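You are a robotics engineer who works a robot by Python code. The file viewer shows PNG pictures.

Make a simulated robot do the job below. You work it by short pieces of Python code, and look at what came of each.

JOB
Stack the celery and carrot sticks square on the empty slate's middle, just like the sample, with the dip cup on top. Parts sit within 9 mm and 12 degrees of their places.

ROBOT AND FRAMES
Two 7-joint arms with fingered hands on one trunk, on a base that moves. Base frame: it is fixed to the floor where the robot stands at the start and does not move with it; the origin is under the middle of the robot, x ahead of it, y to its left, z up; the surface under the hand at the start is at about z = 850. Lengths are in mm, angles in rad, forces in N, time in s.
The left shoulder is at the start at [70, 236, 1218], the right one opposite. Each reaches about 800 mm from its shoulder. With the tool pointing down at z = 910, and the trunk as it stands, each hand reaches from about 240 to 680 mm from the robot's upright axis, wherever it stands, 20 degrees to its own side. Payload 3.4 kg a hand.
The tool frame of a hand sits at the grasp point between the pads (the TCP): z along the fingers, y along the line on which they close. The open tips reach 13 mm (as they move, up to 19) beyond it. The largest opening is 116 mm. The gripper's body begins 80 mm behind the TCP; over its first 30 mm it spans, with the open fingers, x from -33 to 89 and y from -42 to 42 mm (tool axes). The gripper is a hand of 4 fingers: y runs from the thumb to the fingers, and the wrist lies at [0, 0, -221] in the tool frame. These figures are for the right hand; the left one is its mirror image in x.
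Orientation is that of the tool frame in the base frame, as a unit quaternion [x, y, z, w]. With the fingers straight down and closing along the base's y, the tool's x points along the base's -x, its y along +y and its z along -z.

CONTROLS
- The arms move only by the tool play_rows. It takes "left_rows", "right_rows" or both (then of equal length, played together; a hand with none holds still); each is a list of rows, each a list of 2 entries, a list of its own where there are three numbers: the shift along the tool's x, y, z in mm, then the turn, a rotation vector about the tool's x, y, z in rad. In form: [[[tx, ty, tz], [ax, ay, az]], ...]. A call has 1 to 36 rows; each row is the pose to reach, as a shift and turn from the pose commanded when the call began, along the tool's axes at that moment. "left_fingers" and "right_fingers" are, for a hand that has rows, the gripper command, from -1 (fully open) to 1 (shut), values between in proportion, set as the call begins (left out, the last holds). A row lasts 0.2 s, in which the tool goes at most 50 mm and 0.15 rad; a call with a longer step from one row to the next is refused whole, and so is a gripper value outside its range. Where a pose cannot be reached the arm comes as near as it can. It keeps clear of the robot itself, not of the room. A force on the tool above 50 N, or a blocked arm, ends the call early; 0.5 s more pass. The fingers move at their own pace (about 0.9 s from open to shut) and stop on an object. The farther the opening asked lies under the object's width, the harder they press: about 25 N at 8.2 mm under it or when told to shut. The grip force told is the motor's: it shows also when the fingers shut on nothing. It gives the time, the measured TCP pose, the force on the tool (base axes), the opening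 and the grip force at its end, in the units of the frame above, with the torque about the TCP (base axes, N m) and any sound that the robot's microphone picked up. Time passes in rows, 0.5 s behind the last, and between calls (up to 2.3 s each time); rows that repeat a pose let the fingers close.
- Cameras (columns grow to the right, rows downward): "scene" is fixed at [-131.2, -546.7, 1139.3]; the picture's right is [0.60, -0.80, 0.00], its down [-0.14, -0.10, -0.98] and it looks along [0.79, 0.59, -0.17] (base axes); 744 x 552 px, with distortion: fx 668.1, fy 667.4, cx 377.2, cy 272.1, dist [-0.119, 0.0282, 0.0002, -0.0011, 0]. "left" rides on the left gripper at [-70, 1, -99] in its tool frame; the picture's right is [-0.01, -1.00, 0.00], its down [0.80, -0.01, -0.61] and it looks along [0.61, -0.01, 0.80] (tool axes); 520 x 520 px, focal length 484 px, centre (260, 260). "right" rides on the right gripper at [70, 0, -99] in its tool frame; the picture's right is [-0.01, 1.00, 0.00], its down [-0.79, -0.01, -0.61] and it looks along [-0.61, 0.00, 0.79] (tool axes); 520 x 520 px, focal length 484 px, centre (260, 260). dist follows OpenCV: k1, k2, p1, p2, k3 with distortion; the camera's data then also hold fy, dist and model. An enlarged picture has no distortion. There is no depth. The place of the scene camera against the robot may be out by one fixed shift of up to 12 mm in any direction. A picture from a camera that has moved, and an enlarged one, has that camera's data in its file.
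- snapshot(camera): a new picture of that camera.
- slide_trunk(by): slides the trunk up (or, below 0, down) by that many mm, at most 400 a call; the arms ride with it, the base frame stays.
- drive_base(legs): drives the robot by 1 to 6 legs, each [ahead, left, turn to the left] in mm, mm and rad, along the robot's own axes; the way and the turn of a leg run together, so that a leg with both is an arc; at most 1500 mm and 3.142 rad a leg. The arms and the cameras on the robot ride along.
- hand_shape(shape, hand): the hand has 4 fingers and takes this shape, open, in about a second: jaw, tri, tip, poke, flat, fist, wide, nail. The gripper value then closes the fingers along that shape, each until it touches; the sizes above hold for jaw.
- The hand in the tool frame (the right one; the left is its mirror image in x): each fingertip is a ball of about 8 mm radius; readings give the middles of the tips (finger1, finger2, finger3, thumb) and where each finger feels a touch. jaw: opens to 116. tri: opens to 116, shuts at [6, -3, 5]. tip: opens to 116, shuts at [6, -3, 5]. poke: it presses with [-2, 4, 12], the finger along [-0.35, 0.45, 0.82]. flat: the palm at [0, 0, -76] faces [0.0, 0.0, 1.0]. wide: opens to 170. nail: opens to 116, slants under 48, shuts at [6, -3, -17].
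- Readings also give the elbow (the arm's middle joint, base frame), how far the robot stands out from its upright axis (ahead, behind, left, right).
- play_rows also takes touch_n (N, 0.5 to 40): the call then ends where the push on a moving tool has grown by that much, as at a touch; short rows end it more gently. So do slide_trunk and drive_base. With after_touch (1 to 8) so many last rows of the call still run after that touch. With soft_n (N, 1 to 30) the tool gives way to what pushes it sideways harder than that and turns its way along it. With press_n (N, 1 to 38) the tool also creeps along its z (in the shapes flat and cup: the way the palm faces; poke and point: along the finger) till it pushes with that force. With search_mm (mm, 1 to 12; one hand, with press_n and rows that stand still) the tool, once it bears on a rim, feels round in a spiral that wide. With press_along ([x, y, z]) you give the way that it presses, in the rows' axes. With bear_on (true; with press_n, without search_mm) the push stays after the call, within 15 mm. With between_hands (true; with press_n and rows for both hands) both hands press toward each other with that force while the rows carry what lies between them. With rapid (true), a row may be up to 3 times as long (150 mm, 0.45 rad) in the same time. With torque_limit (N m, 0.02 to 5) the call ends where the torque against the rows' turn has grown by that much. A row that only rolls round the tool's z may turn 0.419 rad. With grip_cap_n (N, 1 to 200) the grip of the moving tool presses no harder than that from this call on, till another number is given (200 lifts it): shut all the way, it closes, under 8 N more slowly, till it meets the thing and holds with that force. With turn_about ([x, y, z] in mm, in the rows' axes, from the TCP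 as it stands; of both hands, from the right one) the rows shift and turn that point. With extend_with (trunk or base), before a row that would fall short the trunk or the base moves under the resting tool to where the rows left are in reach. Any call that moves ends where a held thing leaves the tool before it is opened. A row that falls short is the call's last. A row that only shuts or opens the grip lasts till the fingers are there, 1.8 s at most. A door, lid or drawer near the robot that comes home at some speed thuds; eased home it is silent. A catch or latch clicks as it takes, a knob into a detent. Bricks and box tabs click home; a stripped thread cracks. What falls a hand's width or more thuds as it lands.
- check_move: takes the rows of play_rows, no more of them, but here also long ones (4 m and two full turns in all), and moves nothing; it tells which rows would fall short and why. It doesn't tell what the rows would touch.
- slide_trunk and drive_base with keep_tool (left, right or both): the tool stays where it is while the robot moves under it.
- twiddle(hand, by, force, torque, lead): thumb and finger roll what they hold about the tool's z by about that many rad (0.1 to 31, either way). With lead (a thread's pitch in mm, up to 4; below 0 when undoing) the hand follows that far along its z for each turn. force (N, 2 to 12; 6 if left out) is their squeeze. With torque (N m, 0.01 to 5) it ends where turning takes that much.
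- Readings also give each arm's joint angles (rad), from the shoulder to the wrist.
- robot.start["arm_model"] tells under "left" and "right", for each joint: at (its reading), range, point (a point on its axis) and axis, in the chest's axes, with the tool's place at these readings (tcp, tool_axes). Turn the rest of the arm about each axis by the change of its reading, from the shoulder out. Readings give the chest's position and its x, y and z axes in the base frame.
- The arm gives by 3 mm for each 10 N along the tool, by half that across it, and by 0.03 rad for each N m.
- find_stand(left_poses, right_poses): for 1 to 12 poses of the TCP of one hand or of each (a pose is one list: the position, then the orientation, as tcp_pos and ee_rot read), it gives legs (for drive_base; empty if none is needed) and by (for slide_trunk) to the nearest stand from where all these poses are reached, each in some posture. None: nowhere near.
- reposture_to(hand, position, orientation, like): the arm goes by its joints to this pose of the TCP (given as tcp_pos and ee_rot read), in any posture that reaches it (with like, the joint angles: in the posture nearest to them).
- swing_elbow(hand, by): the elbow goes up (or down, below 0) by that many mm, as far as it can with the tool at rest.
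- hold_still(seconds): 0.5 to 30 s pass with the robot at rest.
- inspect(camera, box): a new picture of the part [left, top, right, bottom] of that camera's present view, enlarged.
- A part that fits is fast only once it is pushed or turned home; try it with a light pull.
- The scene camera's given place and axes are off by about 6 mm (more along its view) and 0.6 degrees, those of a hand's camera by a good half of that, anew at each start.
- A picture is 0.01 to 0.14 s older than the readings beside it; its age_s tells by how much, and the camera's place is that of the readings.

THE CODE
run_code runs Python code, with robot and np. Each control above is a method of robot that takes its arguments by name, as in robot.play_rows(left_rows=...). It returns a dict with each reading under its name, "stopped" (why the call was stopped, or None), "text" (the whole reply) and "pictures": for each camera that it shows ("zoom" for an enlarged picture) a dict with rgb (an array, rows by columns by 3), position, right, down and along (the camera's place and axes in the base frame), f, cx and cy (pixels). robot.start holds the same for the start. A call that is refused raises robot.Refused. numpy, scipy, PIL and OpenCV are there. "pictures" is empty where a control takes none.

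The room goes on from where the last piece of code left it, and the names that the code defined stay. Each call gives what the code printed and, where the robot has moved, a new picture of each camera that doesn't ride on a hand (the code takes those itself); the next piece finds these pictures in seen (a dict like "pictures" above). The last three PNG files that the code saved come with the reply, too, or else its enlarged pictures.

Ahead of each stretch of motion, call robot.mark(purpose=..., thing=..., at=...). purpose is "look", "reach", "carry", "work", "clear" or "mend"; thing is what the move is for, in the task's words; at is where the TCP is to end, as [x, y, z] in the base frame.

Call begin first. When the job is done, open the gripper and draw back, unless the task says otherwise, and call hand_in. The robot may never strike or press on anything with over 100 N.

Request:
begin()

```text
The code runs in /workdir/runs/start0.
time_s: 0.0
left_tcp_pos: [543.0, 65.8, 1079.3]
left_ee_rot: [0.0, 1.0, 0.001, -0.001]
left_wrist_force: [-0.3, -0.5, -0.5]
left_wrist_torque: [0.0, 0.02, 0.0]
left_grip_width: 116.1
left_gripper_force: 0.1
left_shape: jaw
left_fingertips: [[-18.9, 66.4, 5.3], [19.1, 65.6, 4.7], [19.5, -66.3, 5.1], [-19.3, -66.2, 4.7]]
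left_joint angles: [1.587, 0.281, -1.314, 1.216, -1.651, 1.819, -0.644]
left_elbow: [337.8, 285.0, 1228.0]
right_tcp_pos: [342.5, -328.9, 1115.1]
right_ee_rot: [0.0, 1.0, 0.0, -0.001]
right_wrist_force: [-0.1, 0.0, 0.2]
right_wrist_torque: [-0.04, -0.02, -0.01]
right_grip_width: 115.8
right_gripper_force: 0.0
right_shape: jaw
right_fingertips: [[19.1, 65.7, 5.1], [-19.2, 66.1, 5.1], [-20.0, -65.2, 4.4], [18.2, -65.4, 4.8]]
right_joint angles: [0.897, 1.408, -0.429, 2.222, -1.354, 2.005, 2.372]
right_elbow: [129.7, -506.7, 1203.5]
trunk travel left (down, up): [-725.0, 215.0]
robot x, y, heading: [1.2, -1.5, 0.002]
stands out: [639.0, 263.0, 357.0, 576.0]
chest position: [3.1, -2.0, 1218.9]
chest axes: [[1.0, 0.0, -0.0027], [0.0, 1.0, 0.0011], [0.0027, -0.0011, 1.0]]
at 0 s; pictures: scene
```

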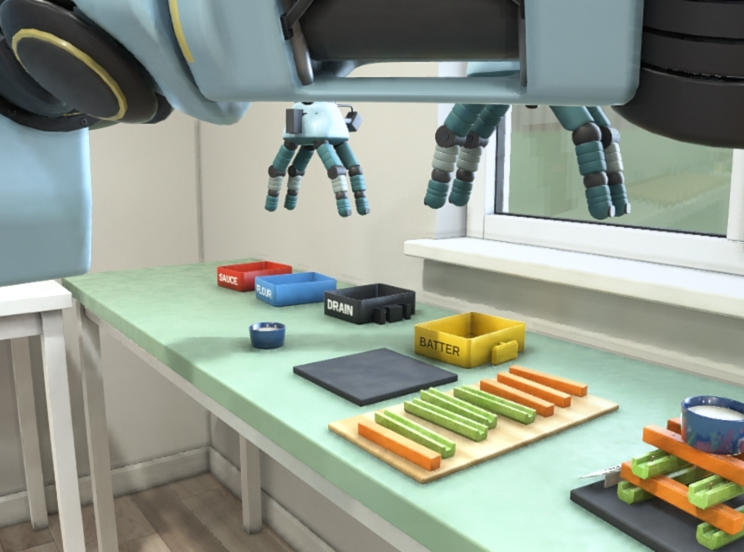

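```python
from PIL import Image
import cv2, json
print(robot.start.keys())
print(json.dumps(robot.start['arm_model'],default=str)[:3000])
def save(p,name,scale=1):
    im=Image.fromarray(np.asarray(p['rgb']).astype(np.uint8))
    if scale!=1: im=im.resize((int(im.width*scale),int(im.height*scale)),Image.LANCZOS)
    im.save(name)
def meta(p): return {k:(np.round(v,4).tolist() if not isinstance(v,(str,type(None))) else v) for k,v in p.items() if k!='rgb'}
P={}
for c in ['left','right','scene']:
    r=robot.snapshot(camera=c); P[c+'0']=r['pictures'][c]; print(meta(P[c+'0']))
save(P['left0'],'l0.png',2);save(P['right0'],'r0.png',2);save(P['scene0'],'s0.png',2)
```

```text
dict_keys(['stopped', 'text', 'time_s', 'left_tcp_pos', 'left_ee_rot', 'left_wrist_force', 'left_wrist_torque', 'left_grip_width', 'left_gripper_force', 'left_shape', 'left_fingertips', 'left_joint angles', 'left_elbow', 'right_tcp_pos', 'right_ee_rot', 'right_wrist_force', 'right_wrist_torque', 'right_grip_width', 'right_gripper_force', 'right_shape', 'right_fingertips', 'right_joint angles', 'right_elbow', 'trunk travel left (down, up)', 'robot x, y, heading', 'stands out', 'chest position', 'chest axes', 'pictures', 'arm_model'])
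{"left": {"at": [1.58598, 0.28152, -1.31406, 1.21649, -1.65038, 1.81933, -0.64403], "range": [[-1.15192, 2.96706], [-0.40143, 2.56563], [-2.56563, 2.56563], [0.03491, 2.51327], [-2.86234, 2.86234], [-2.00713, 2.00713], [-3.00197, 3.00197]], "point": [[66.8, 170.6, 0.1], [66.8, 237.5, 0.0], [145.6, 260.3, 1.4], [337.0, 286.8, 12.1], [416.6, 228.3, 34.2], [536.5, 68.4, 85.7], [536.8, 68.3, 30.7]], "axis": [[0.0, -1.0, 0.0011], [-0.0179, 0.0011, 0.9998], [-0.9605, -0.2778, -0.0169], [0.0879, -0.2451, -0.9655], [-0.5808, 0.7748, -0.2496], [0.7997, 0.6004, 0.0027], [-0.0044, 0.0013, 1.0]], "slides": [false, false, false, false, false, false, false], "tcp": [537.5, 68.1, -135.7], "tool_axes": [[-1.0, 0.0, -0.0044], [0.0, 1.0, -0.0013], [0.0044, -0.0013, -1.0]]}, "right": {"at": [0.89745, 1.40883, -0.42953, 2.22233, -1.35472, 2.00591, 2.3726], "range": [[-1.15192, 2.96706], [-0.40143, 2.56563], [-2.56563, 2.56563], [0.03491, 2.51327], [-2.86234, 2.86234], [-2.00713, 2.00713], [-3.00197, 3.00197]], "point": [[66.8, -167.8, 0.5], [66.8, -234.7, 0.5], [77.1, -315.7, -7.6], [126.7, -502.7, -13.5], [206.1, -460.7, 33.3], [335.9, -326.1, 120.7], [336.1, -326.1, 65.7]], "axis": [[0.0, -1.0, 0.0011], [-0.6215, -0.0009, -0.7834], [0.1263, -0.987, -0.0991], [-0.444, -0.1456, 0.8841], [0.6288, 0.6523, 0.4232], [-0.7187, 0.6953, -0.004], [0.0042, -0.0014, -1.0]], "slides": [false, false, false, false, false, false, false], "tcp": [336.8, -326.4, -100.8], "tool_axes": [[-1.0, -0.0001, -0.0042], [-0.0001, 1.0, -0.0014], [0.0042, -0.0014, -1.0]]}}
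{'position': [612.5, 65.6, 1178.6], 'right': [0.0084, -1.0, 0.0004], 'down': [-0.7944, -0.0064, 0.6074], 'along': [-0.6074, -0.0054, -0.7943], 'f': 484.1, 'cx': 260.0, 'cy': 260.0, 'age_s': 0.035}
{'position': [273.0, -326.4, 1213.7], 'right': [0.0084, 1.0, 0.0001], 'down': [0.7954, -0.0067, 0.6061], 'along': [0.6061, -0.0049, -0.7955], 'f': 484.1, 'cx': 260.0, 'cy': 260.0, 'age_s': 0.028}
{'position': [-131.2, -546.7, 1139.3], 'right': [0.5999, -0.8001, 0.0], 'down': [-0.1397, -0.1048, -0.9846], 'along': [0.7878, 0.5906, -0.1746], 'f': 668.1, 'cx': 377.2, 'cy': 272.1, 'fy': 667.4, 'dist': [-0.119, 0.0282, 0.0002, -0.0011, 0.0], 'model': 'radial', 'age_s': 0.101}
at 0 s; pictures: l0.png, r0.png, s0.png
```

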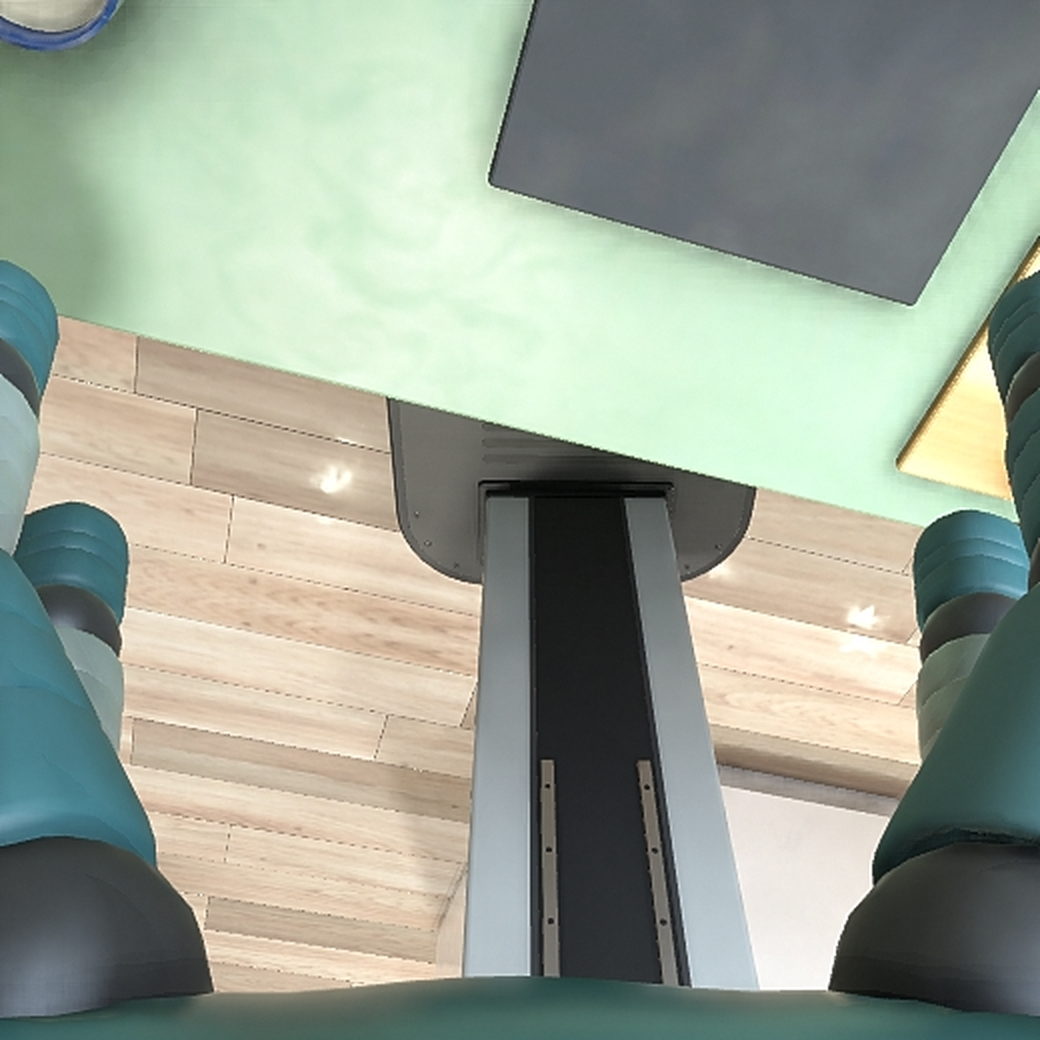

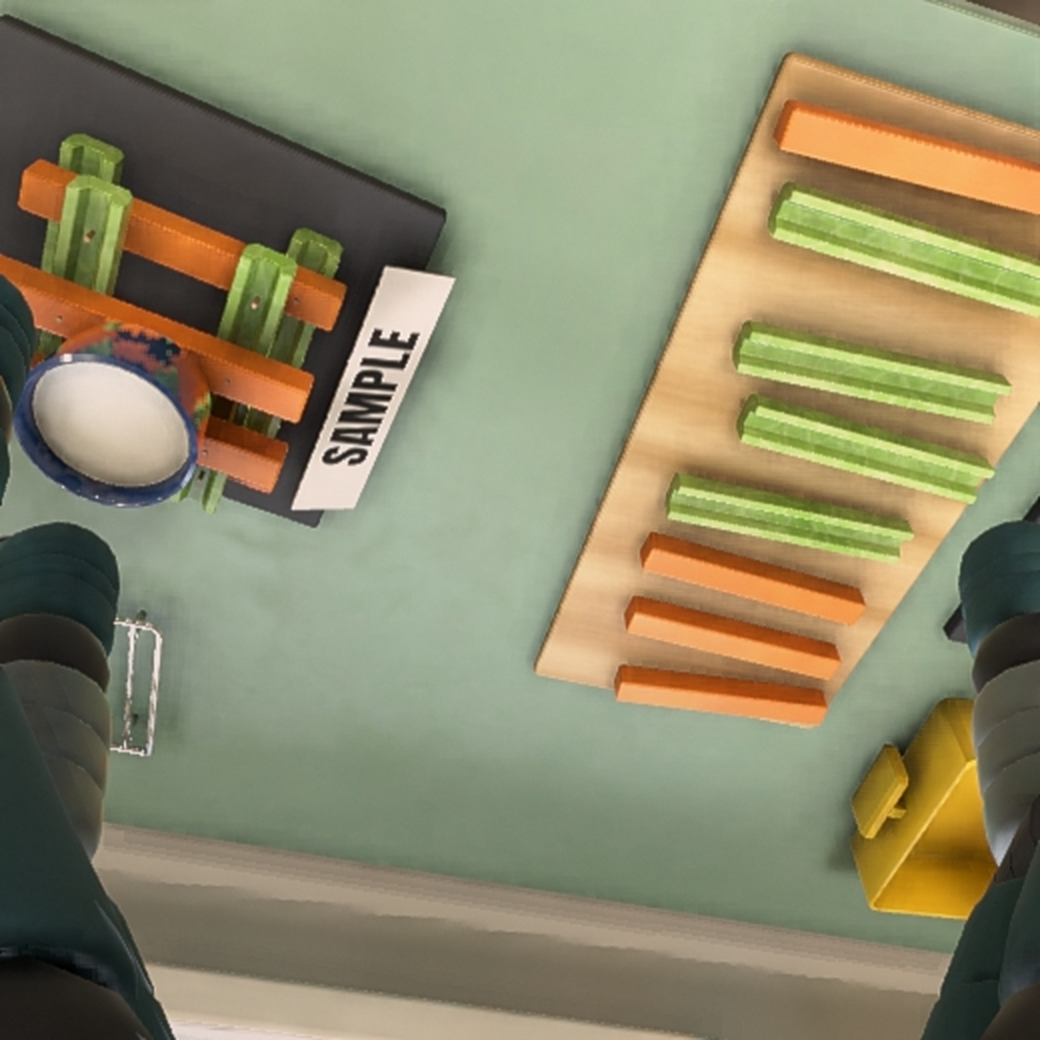

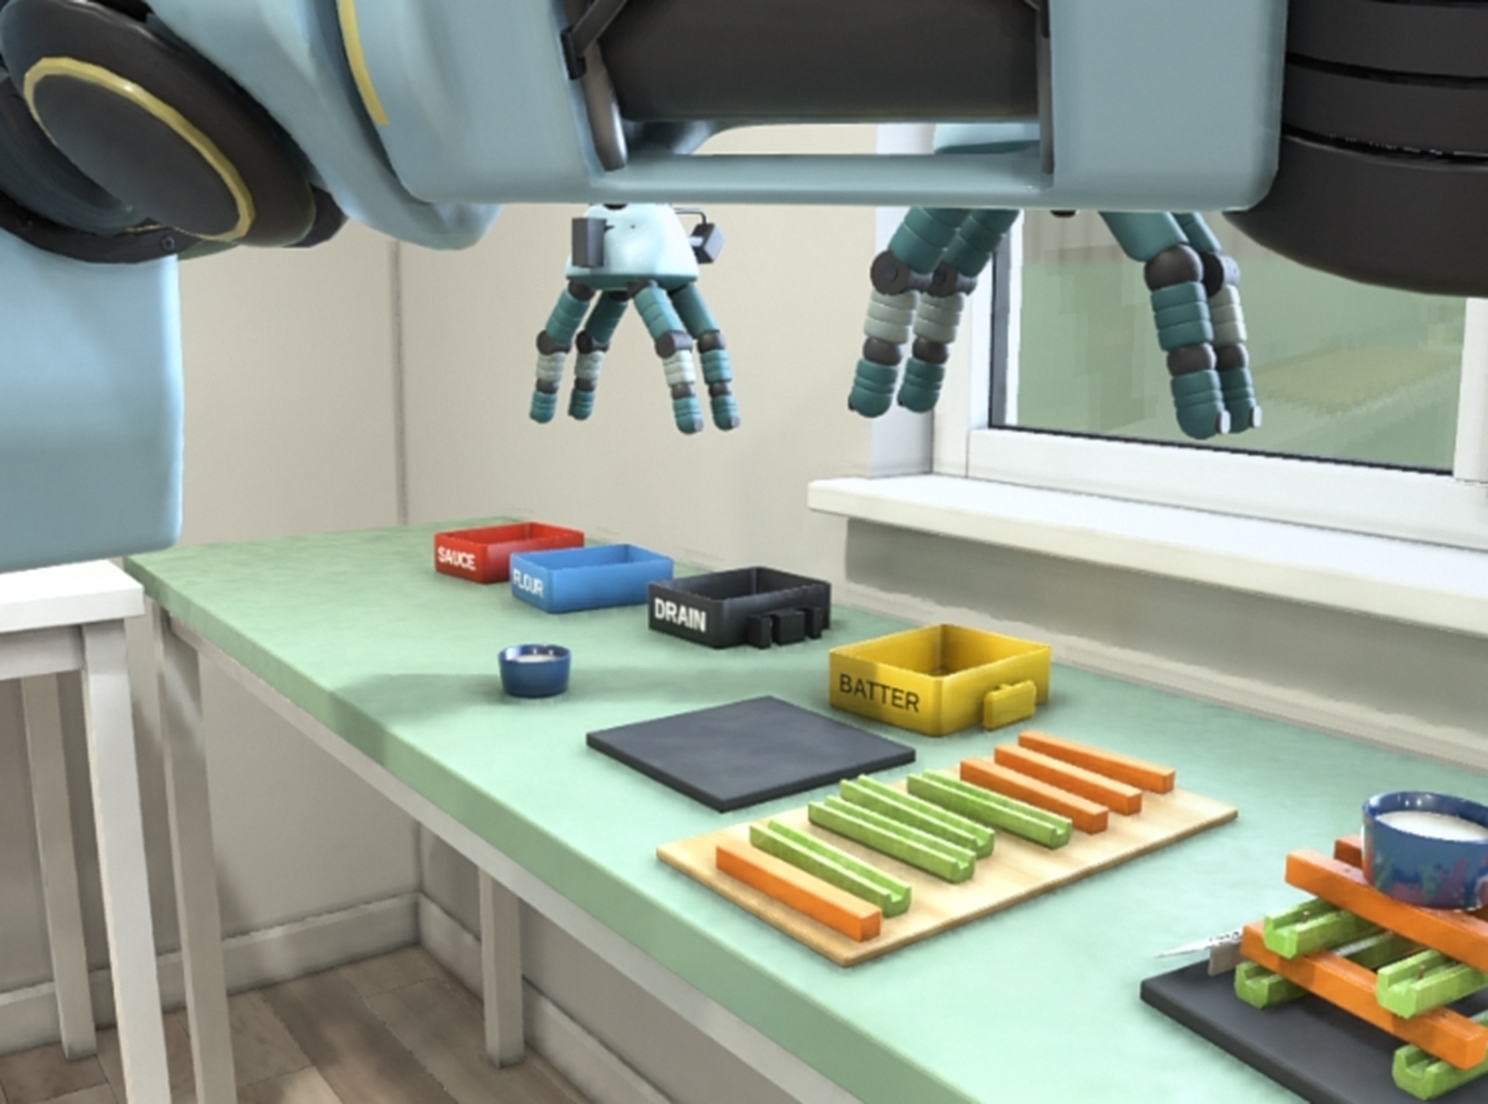

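```python
def zoom(cam,box,name):
    r=robot.inspect(camera=cam,box=box); p=r['pictures']['zoom']; P[name]=p; save(p,name+'.png'); print(name,p['rgb'].shape,meta(p)); return p
zoom('right',[0,0,260,280],'zr_sample')
zoom('scene',[560,380,744,552],'zs_sample')
zoom('scene',[280,330,630,500],'zs_board')
```

```text
zr_sample (520, 520, 3) {'position': [273.0, -326.4, 1213.7], 'right': [0.0084, 1.0, 0.0001], 'down': [0.7954, -0.0067, 0.6061], 'along': [0.6061, -0.0049, -0.7955], 'f': 899.1, 'cx': 482.9, 'cy': 482.9, 'age_s': 0.028}
zs_sample (552, 744, 3) {'position': [-131.2, -546.7, 1139.3], 'right': [0.5999, -0.8001, 0.0], 'down': [-0.1397, -0.1048, -0.9846], 'along': [0.7878, 0.5906, -0.1746], 'f': 1964.1, 'cx': -442.1, 'cy': -321.7, 'age_s': 0.101}
zs_board (552, 744, 3) {'position': [-131.2, -546.7, 1139.3], 'right': [0.5999, -0.8001, 0.0], 'down': [-0.1397, -0.1048, -0.9846], 'along': [0.7878, 0.5906, -0.1746], 'f': 1380.9, 'cx': 203.9, 'cy': -27.8, 'age_s': 0.101}
at 0 s; pictures: zr_sample.png, zs_sample.png, zs_board.png
```

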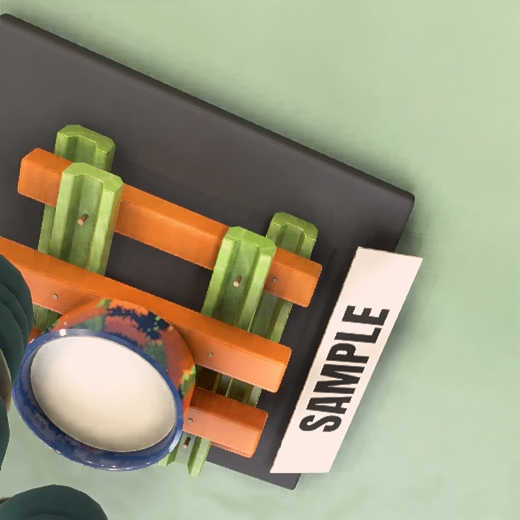

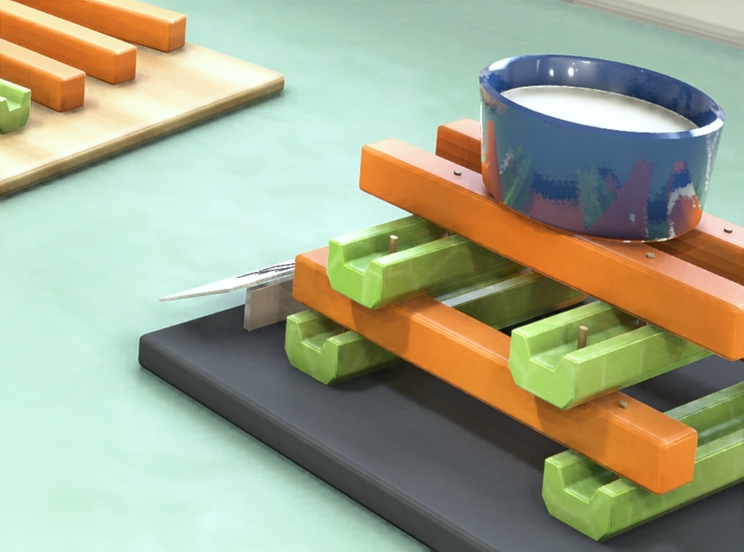

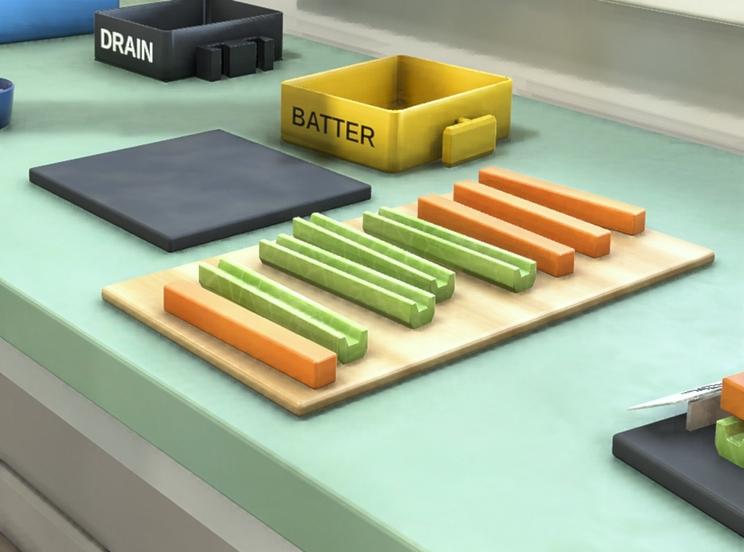

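```python
def zoom(cam,box,name,scale=2):
    r=robot.inspect(camera=cam,box=box); p=r['pictures']['zoom']; P[name]=p; save(p,name+'.png',scale); print(name,p['rgb'].shape,p['f'],p['cx'],p['cy']); return p
zoom('right',[0,50,130,180],'zr_a')
zoom('right',[80,90,210,220],'zr_b')
zoom('right',[50,150,180,280],'zr_c')
```

```text
zr_a (520, 520, 3) 1936.4 1040.0 840.0
zr_b (520, 520, 3) 1936.4 720.0 680.0
zr_c (520, 520, 3) 1936.4 840.0 440.0
at 0 s; pictures: zr_a.png, zr_b.png, zr_c.png
```

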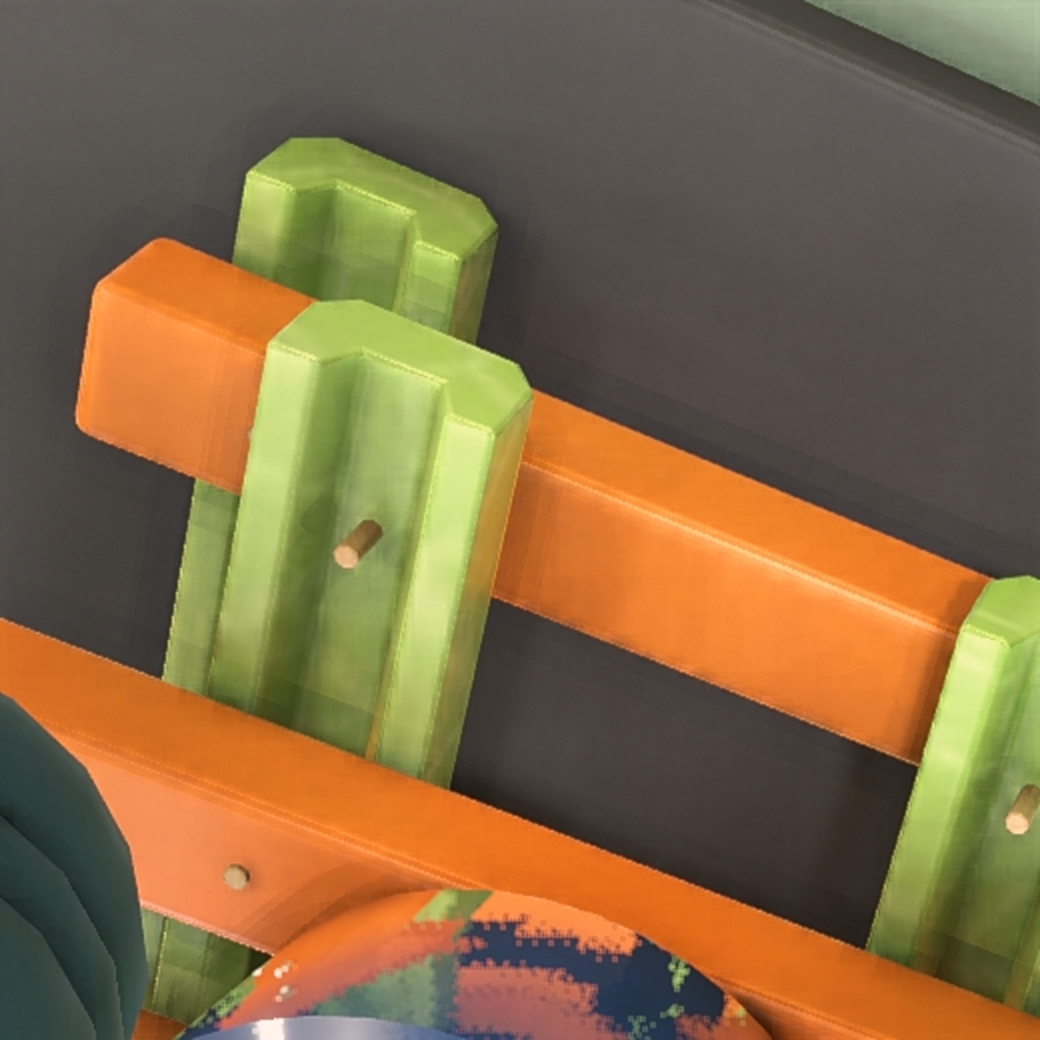

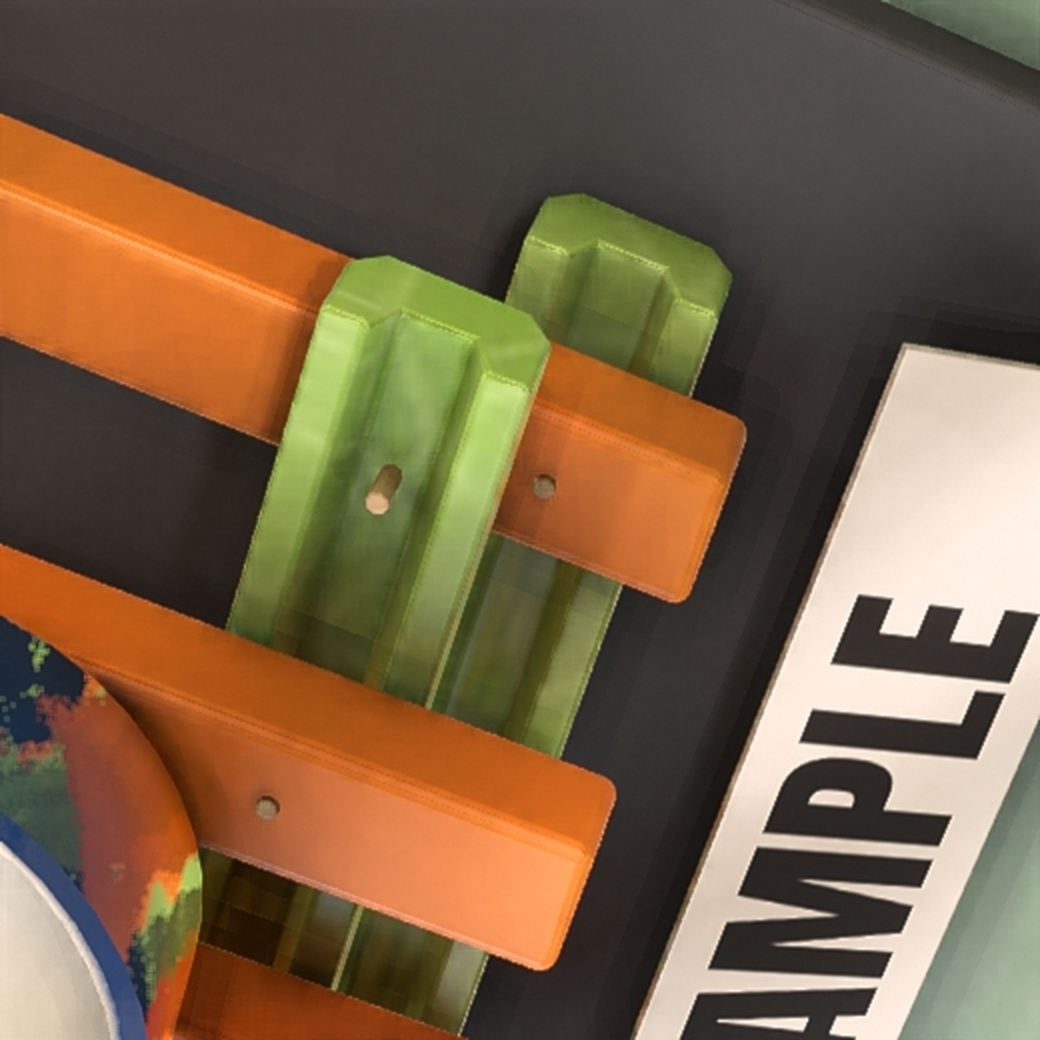

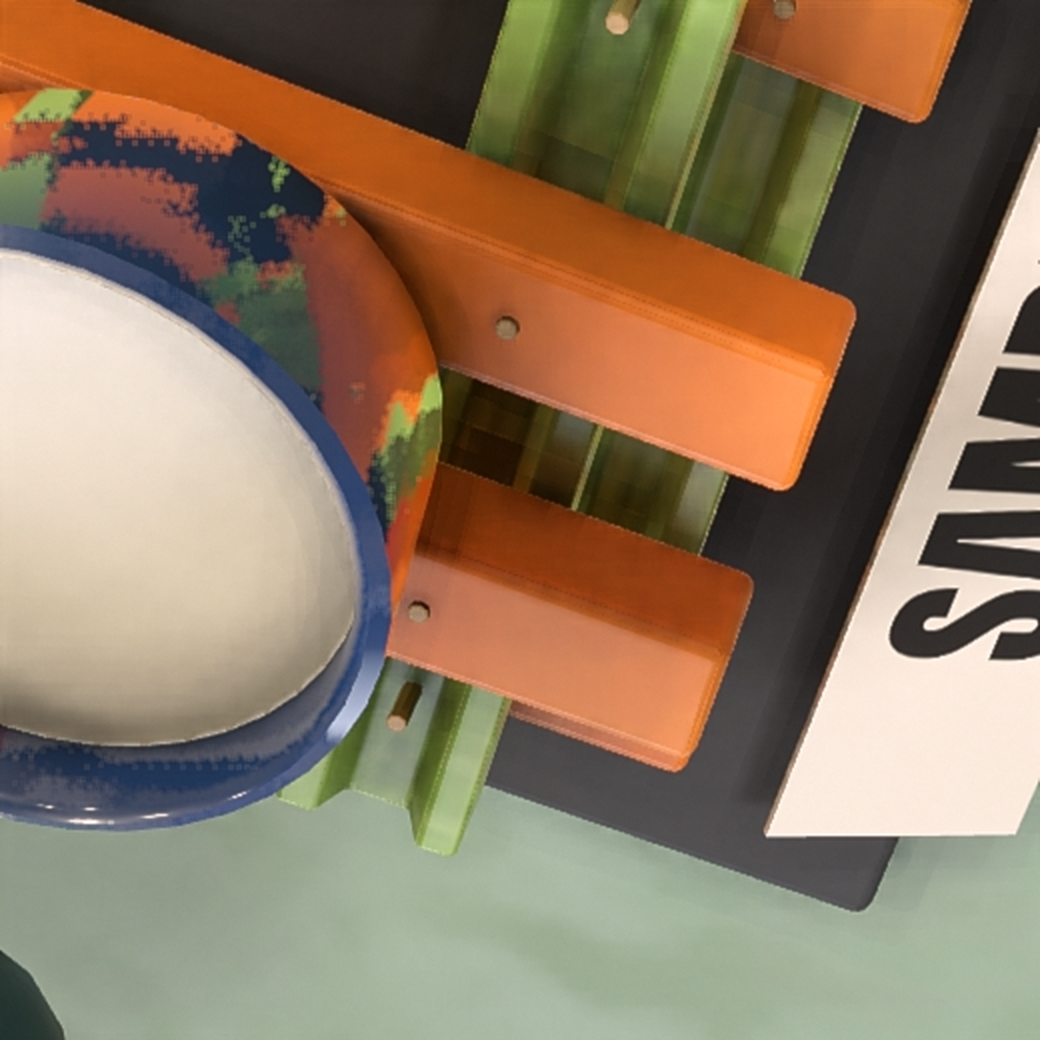

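```python
zoom('scene',[565,410,690,540],'zs_a',2)
zoom('scene',[640,380,744,552],'zs_b',2)
zoom('scene',[230,300,470,420],'zs_slate',2)
```

```text
zs_a (552, 744, 3) 2616.3 -644.1 -549.0
zs_b (552, 744, 3) 1975.0 -448.7 -326.6
zs_slate (552, 744, 3) 2050.6 456.5 3.1
at 0 s; pictures: zs_a.png, zs_b.png, zs_slate.png
```

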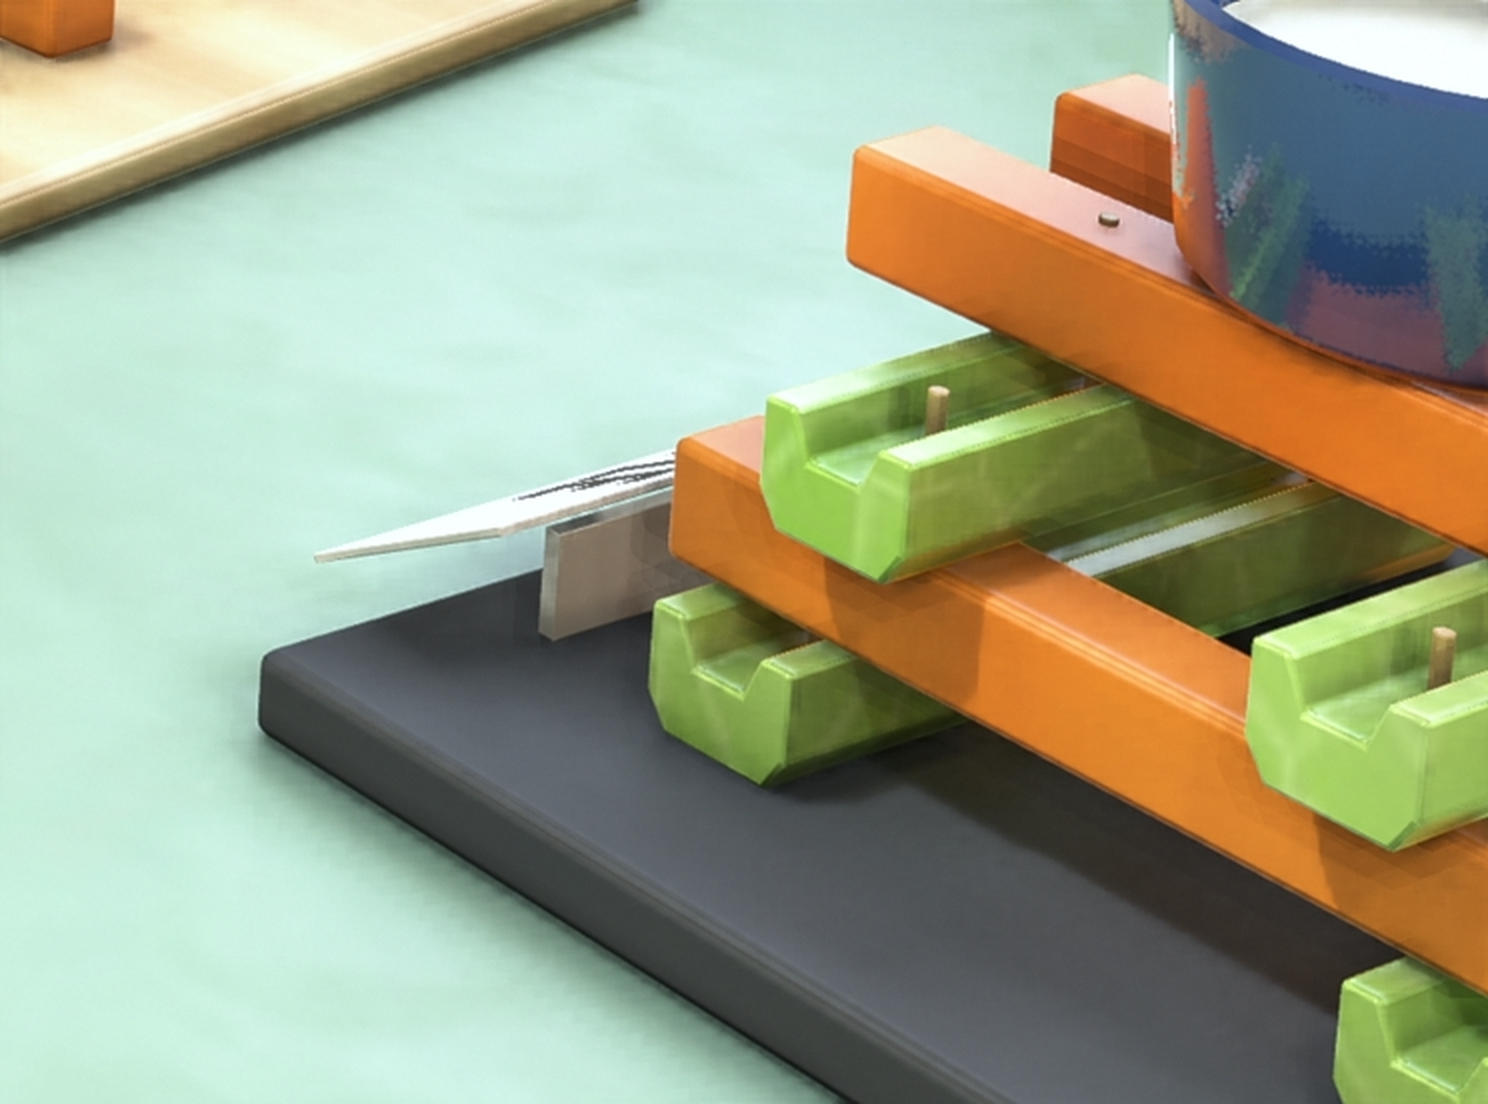

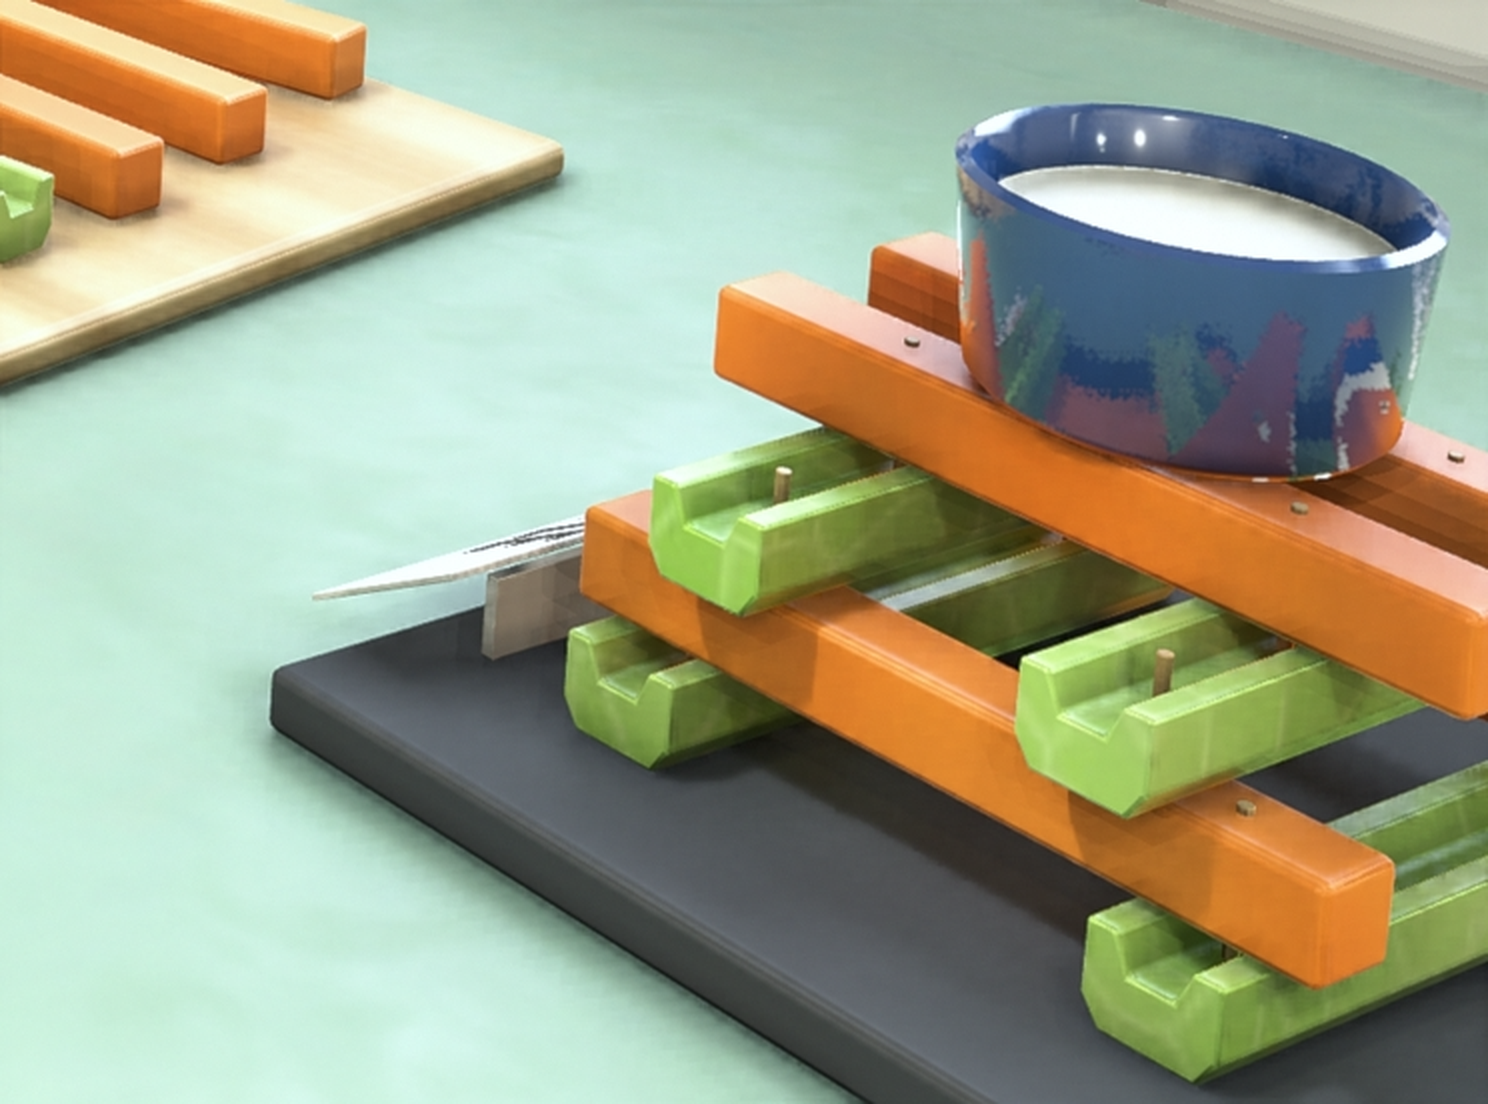

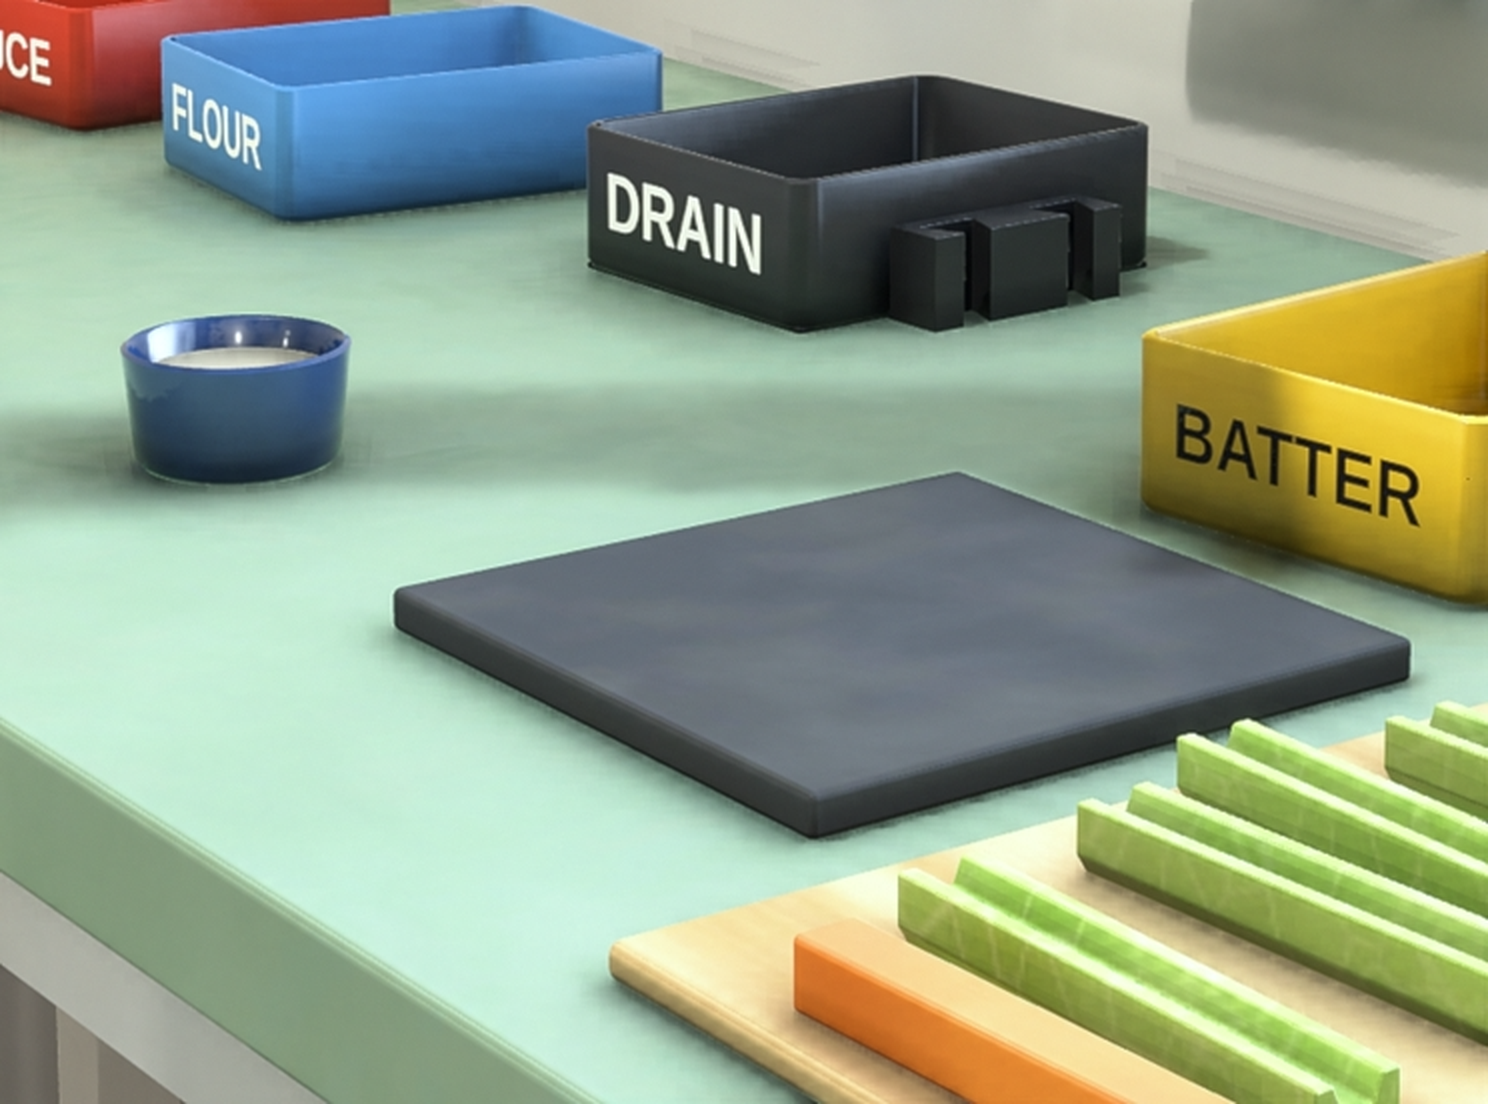

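```python
zoom('right',[340,10,520,190],'zr_d')
zoom('right',[300,140,520,360],'zr_e')
zoom('right',[255,220,465,430],'zr_f')
```

```text
zr_d (520, 520, 3) 1398.5 -231.1 722.2
zr_e (520, 520, 3) 1144.3 -94.5 283.6
zr_f (520, 520, 3) 1198.8 12.4 99.0
at 0 s; pictures: zr_d.png, zr_e.png, zr_f.png
```

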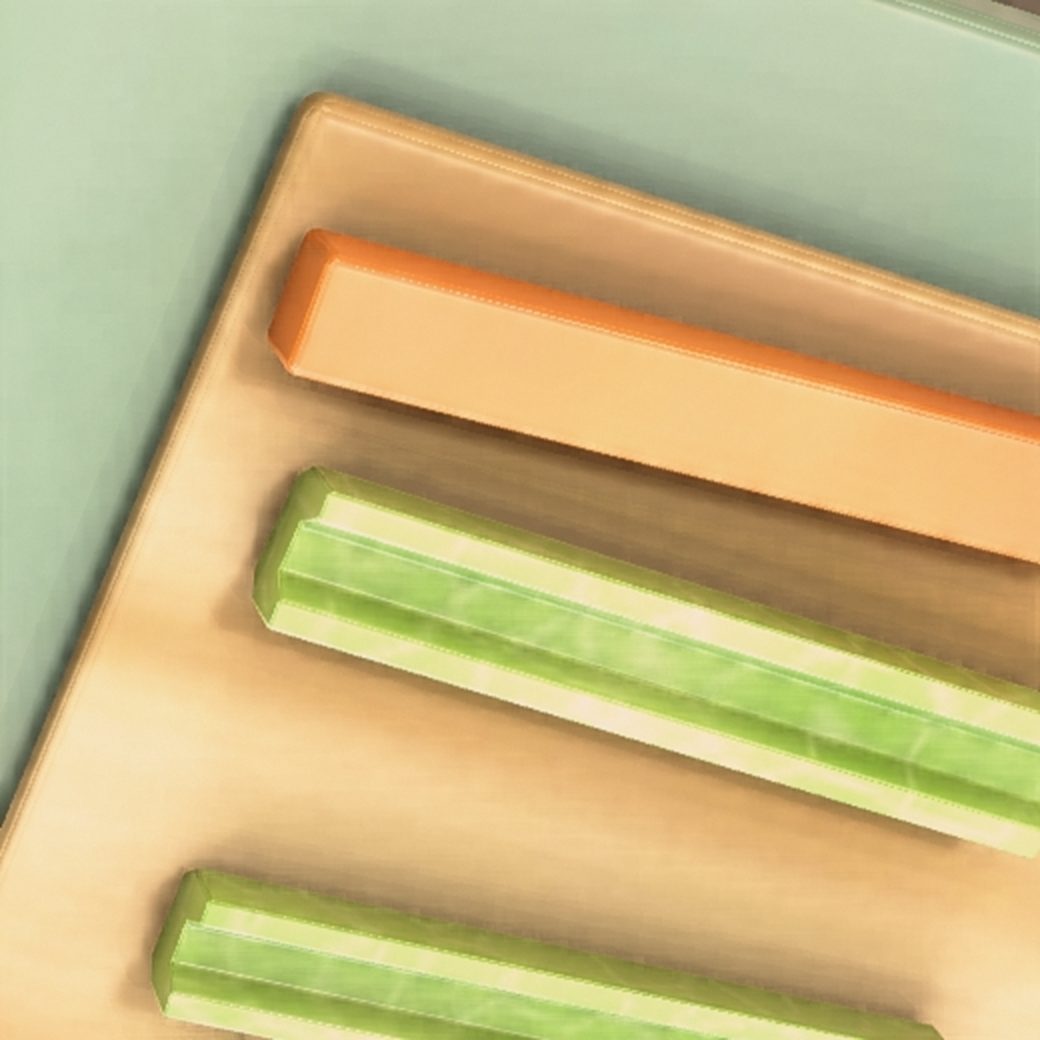

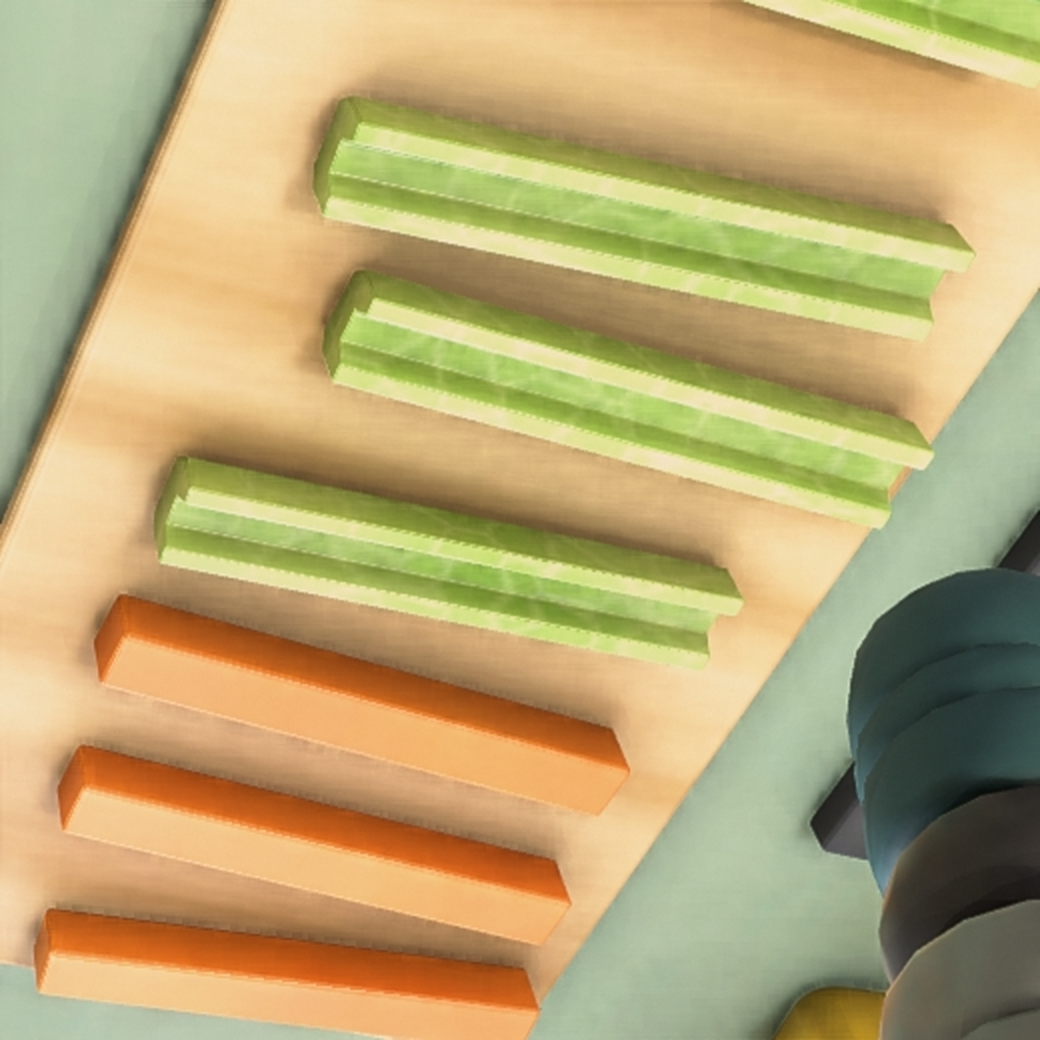

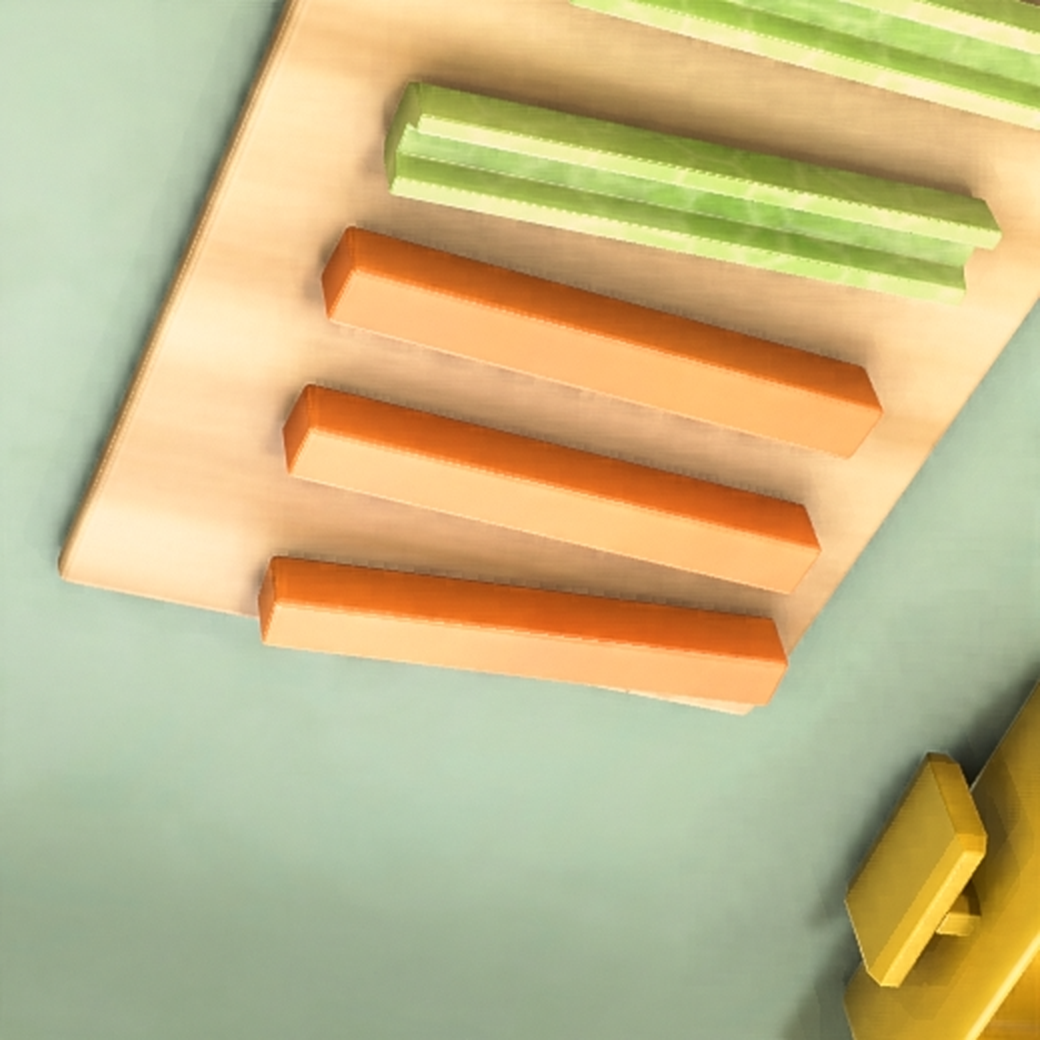

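```python
zoom('scene',[320,375,500,495],'zs_c')
zoom('scene',[445,350,625,470],'zs_d')
zoom('left',[230,0,520,290],'zl_a')
```

```text
zs_c (552, 744, 3) 2715.8 235.3 -395.8
zs_d (552, 744, 3) 2657.8 -270.6 -285.2
zl_a (520, 520, 3) 868.1 53.8 466.2
at 0 s; pictures: zs_c.png, zs_d.png, zl_a.png
```

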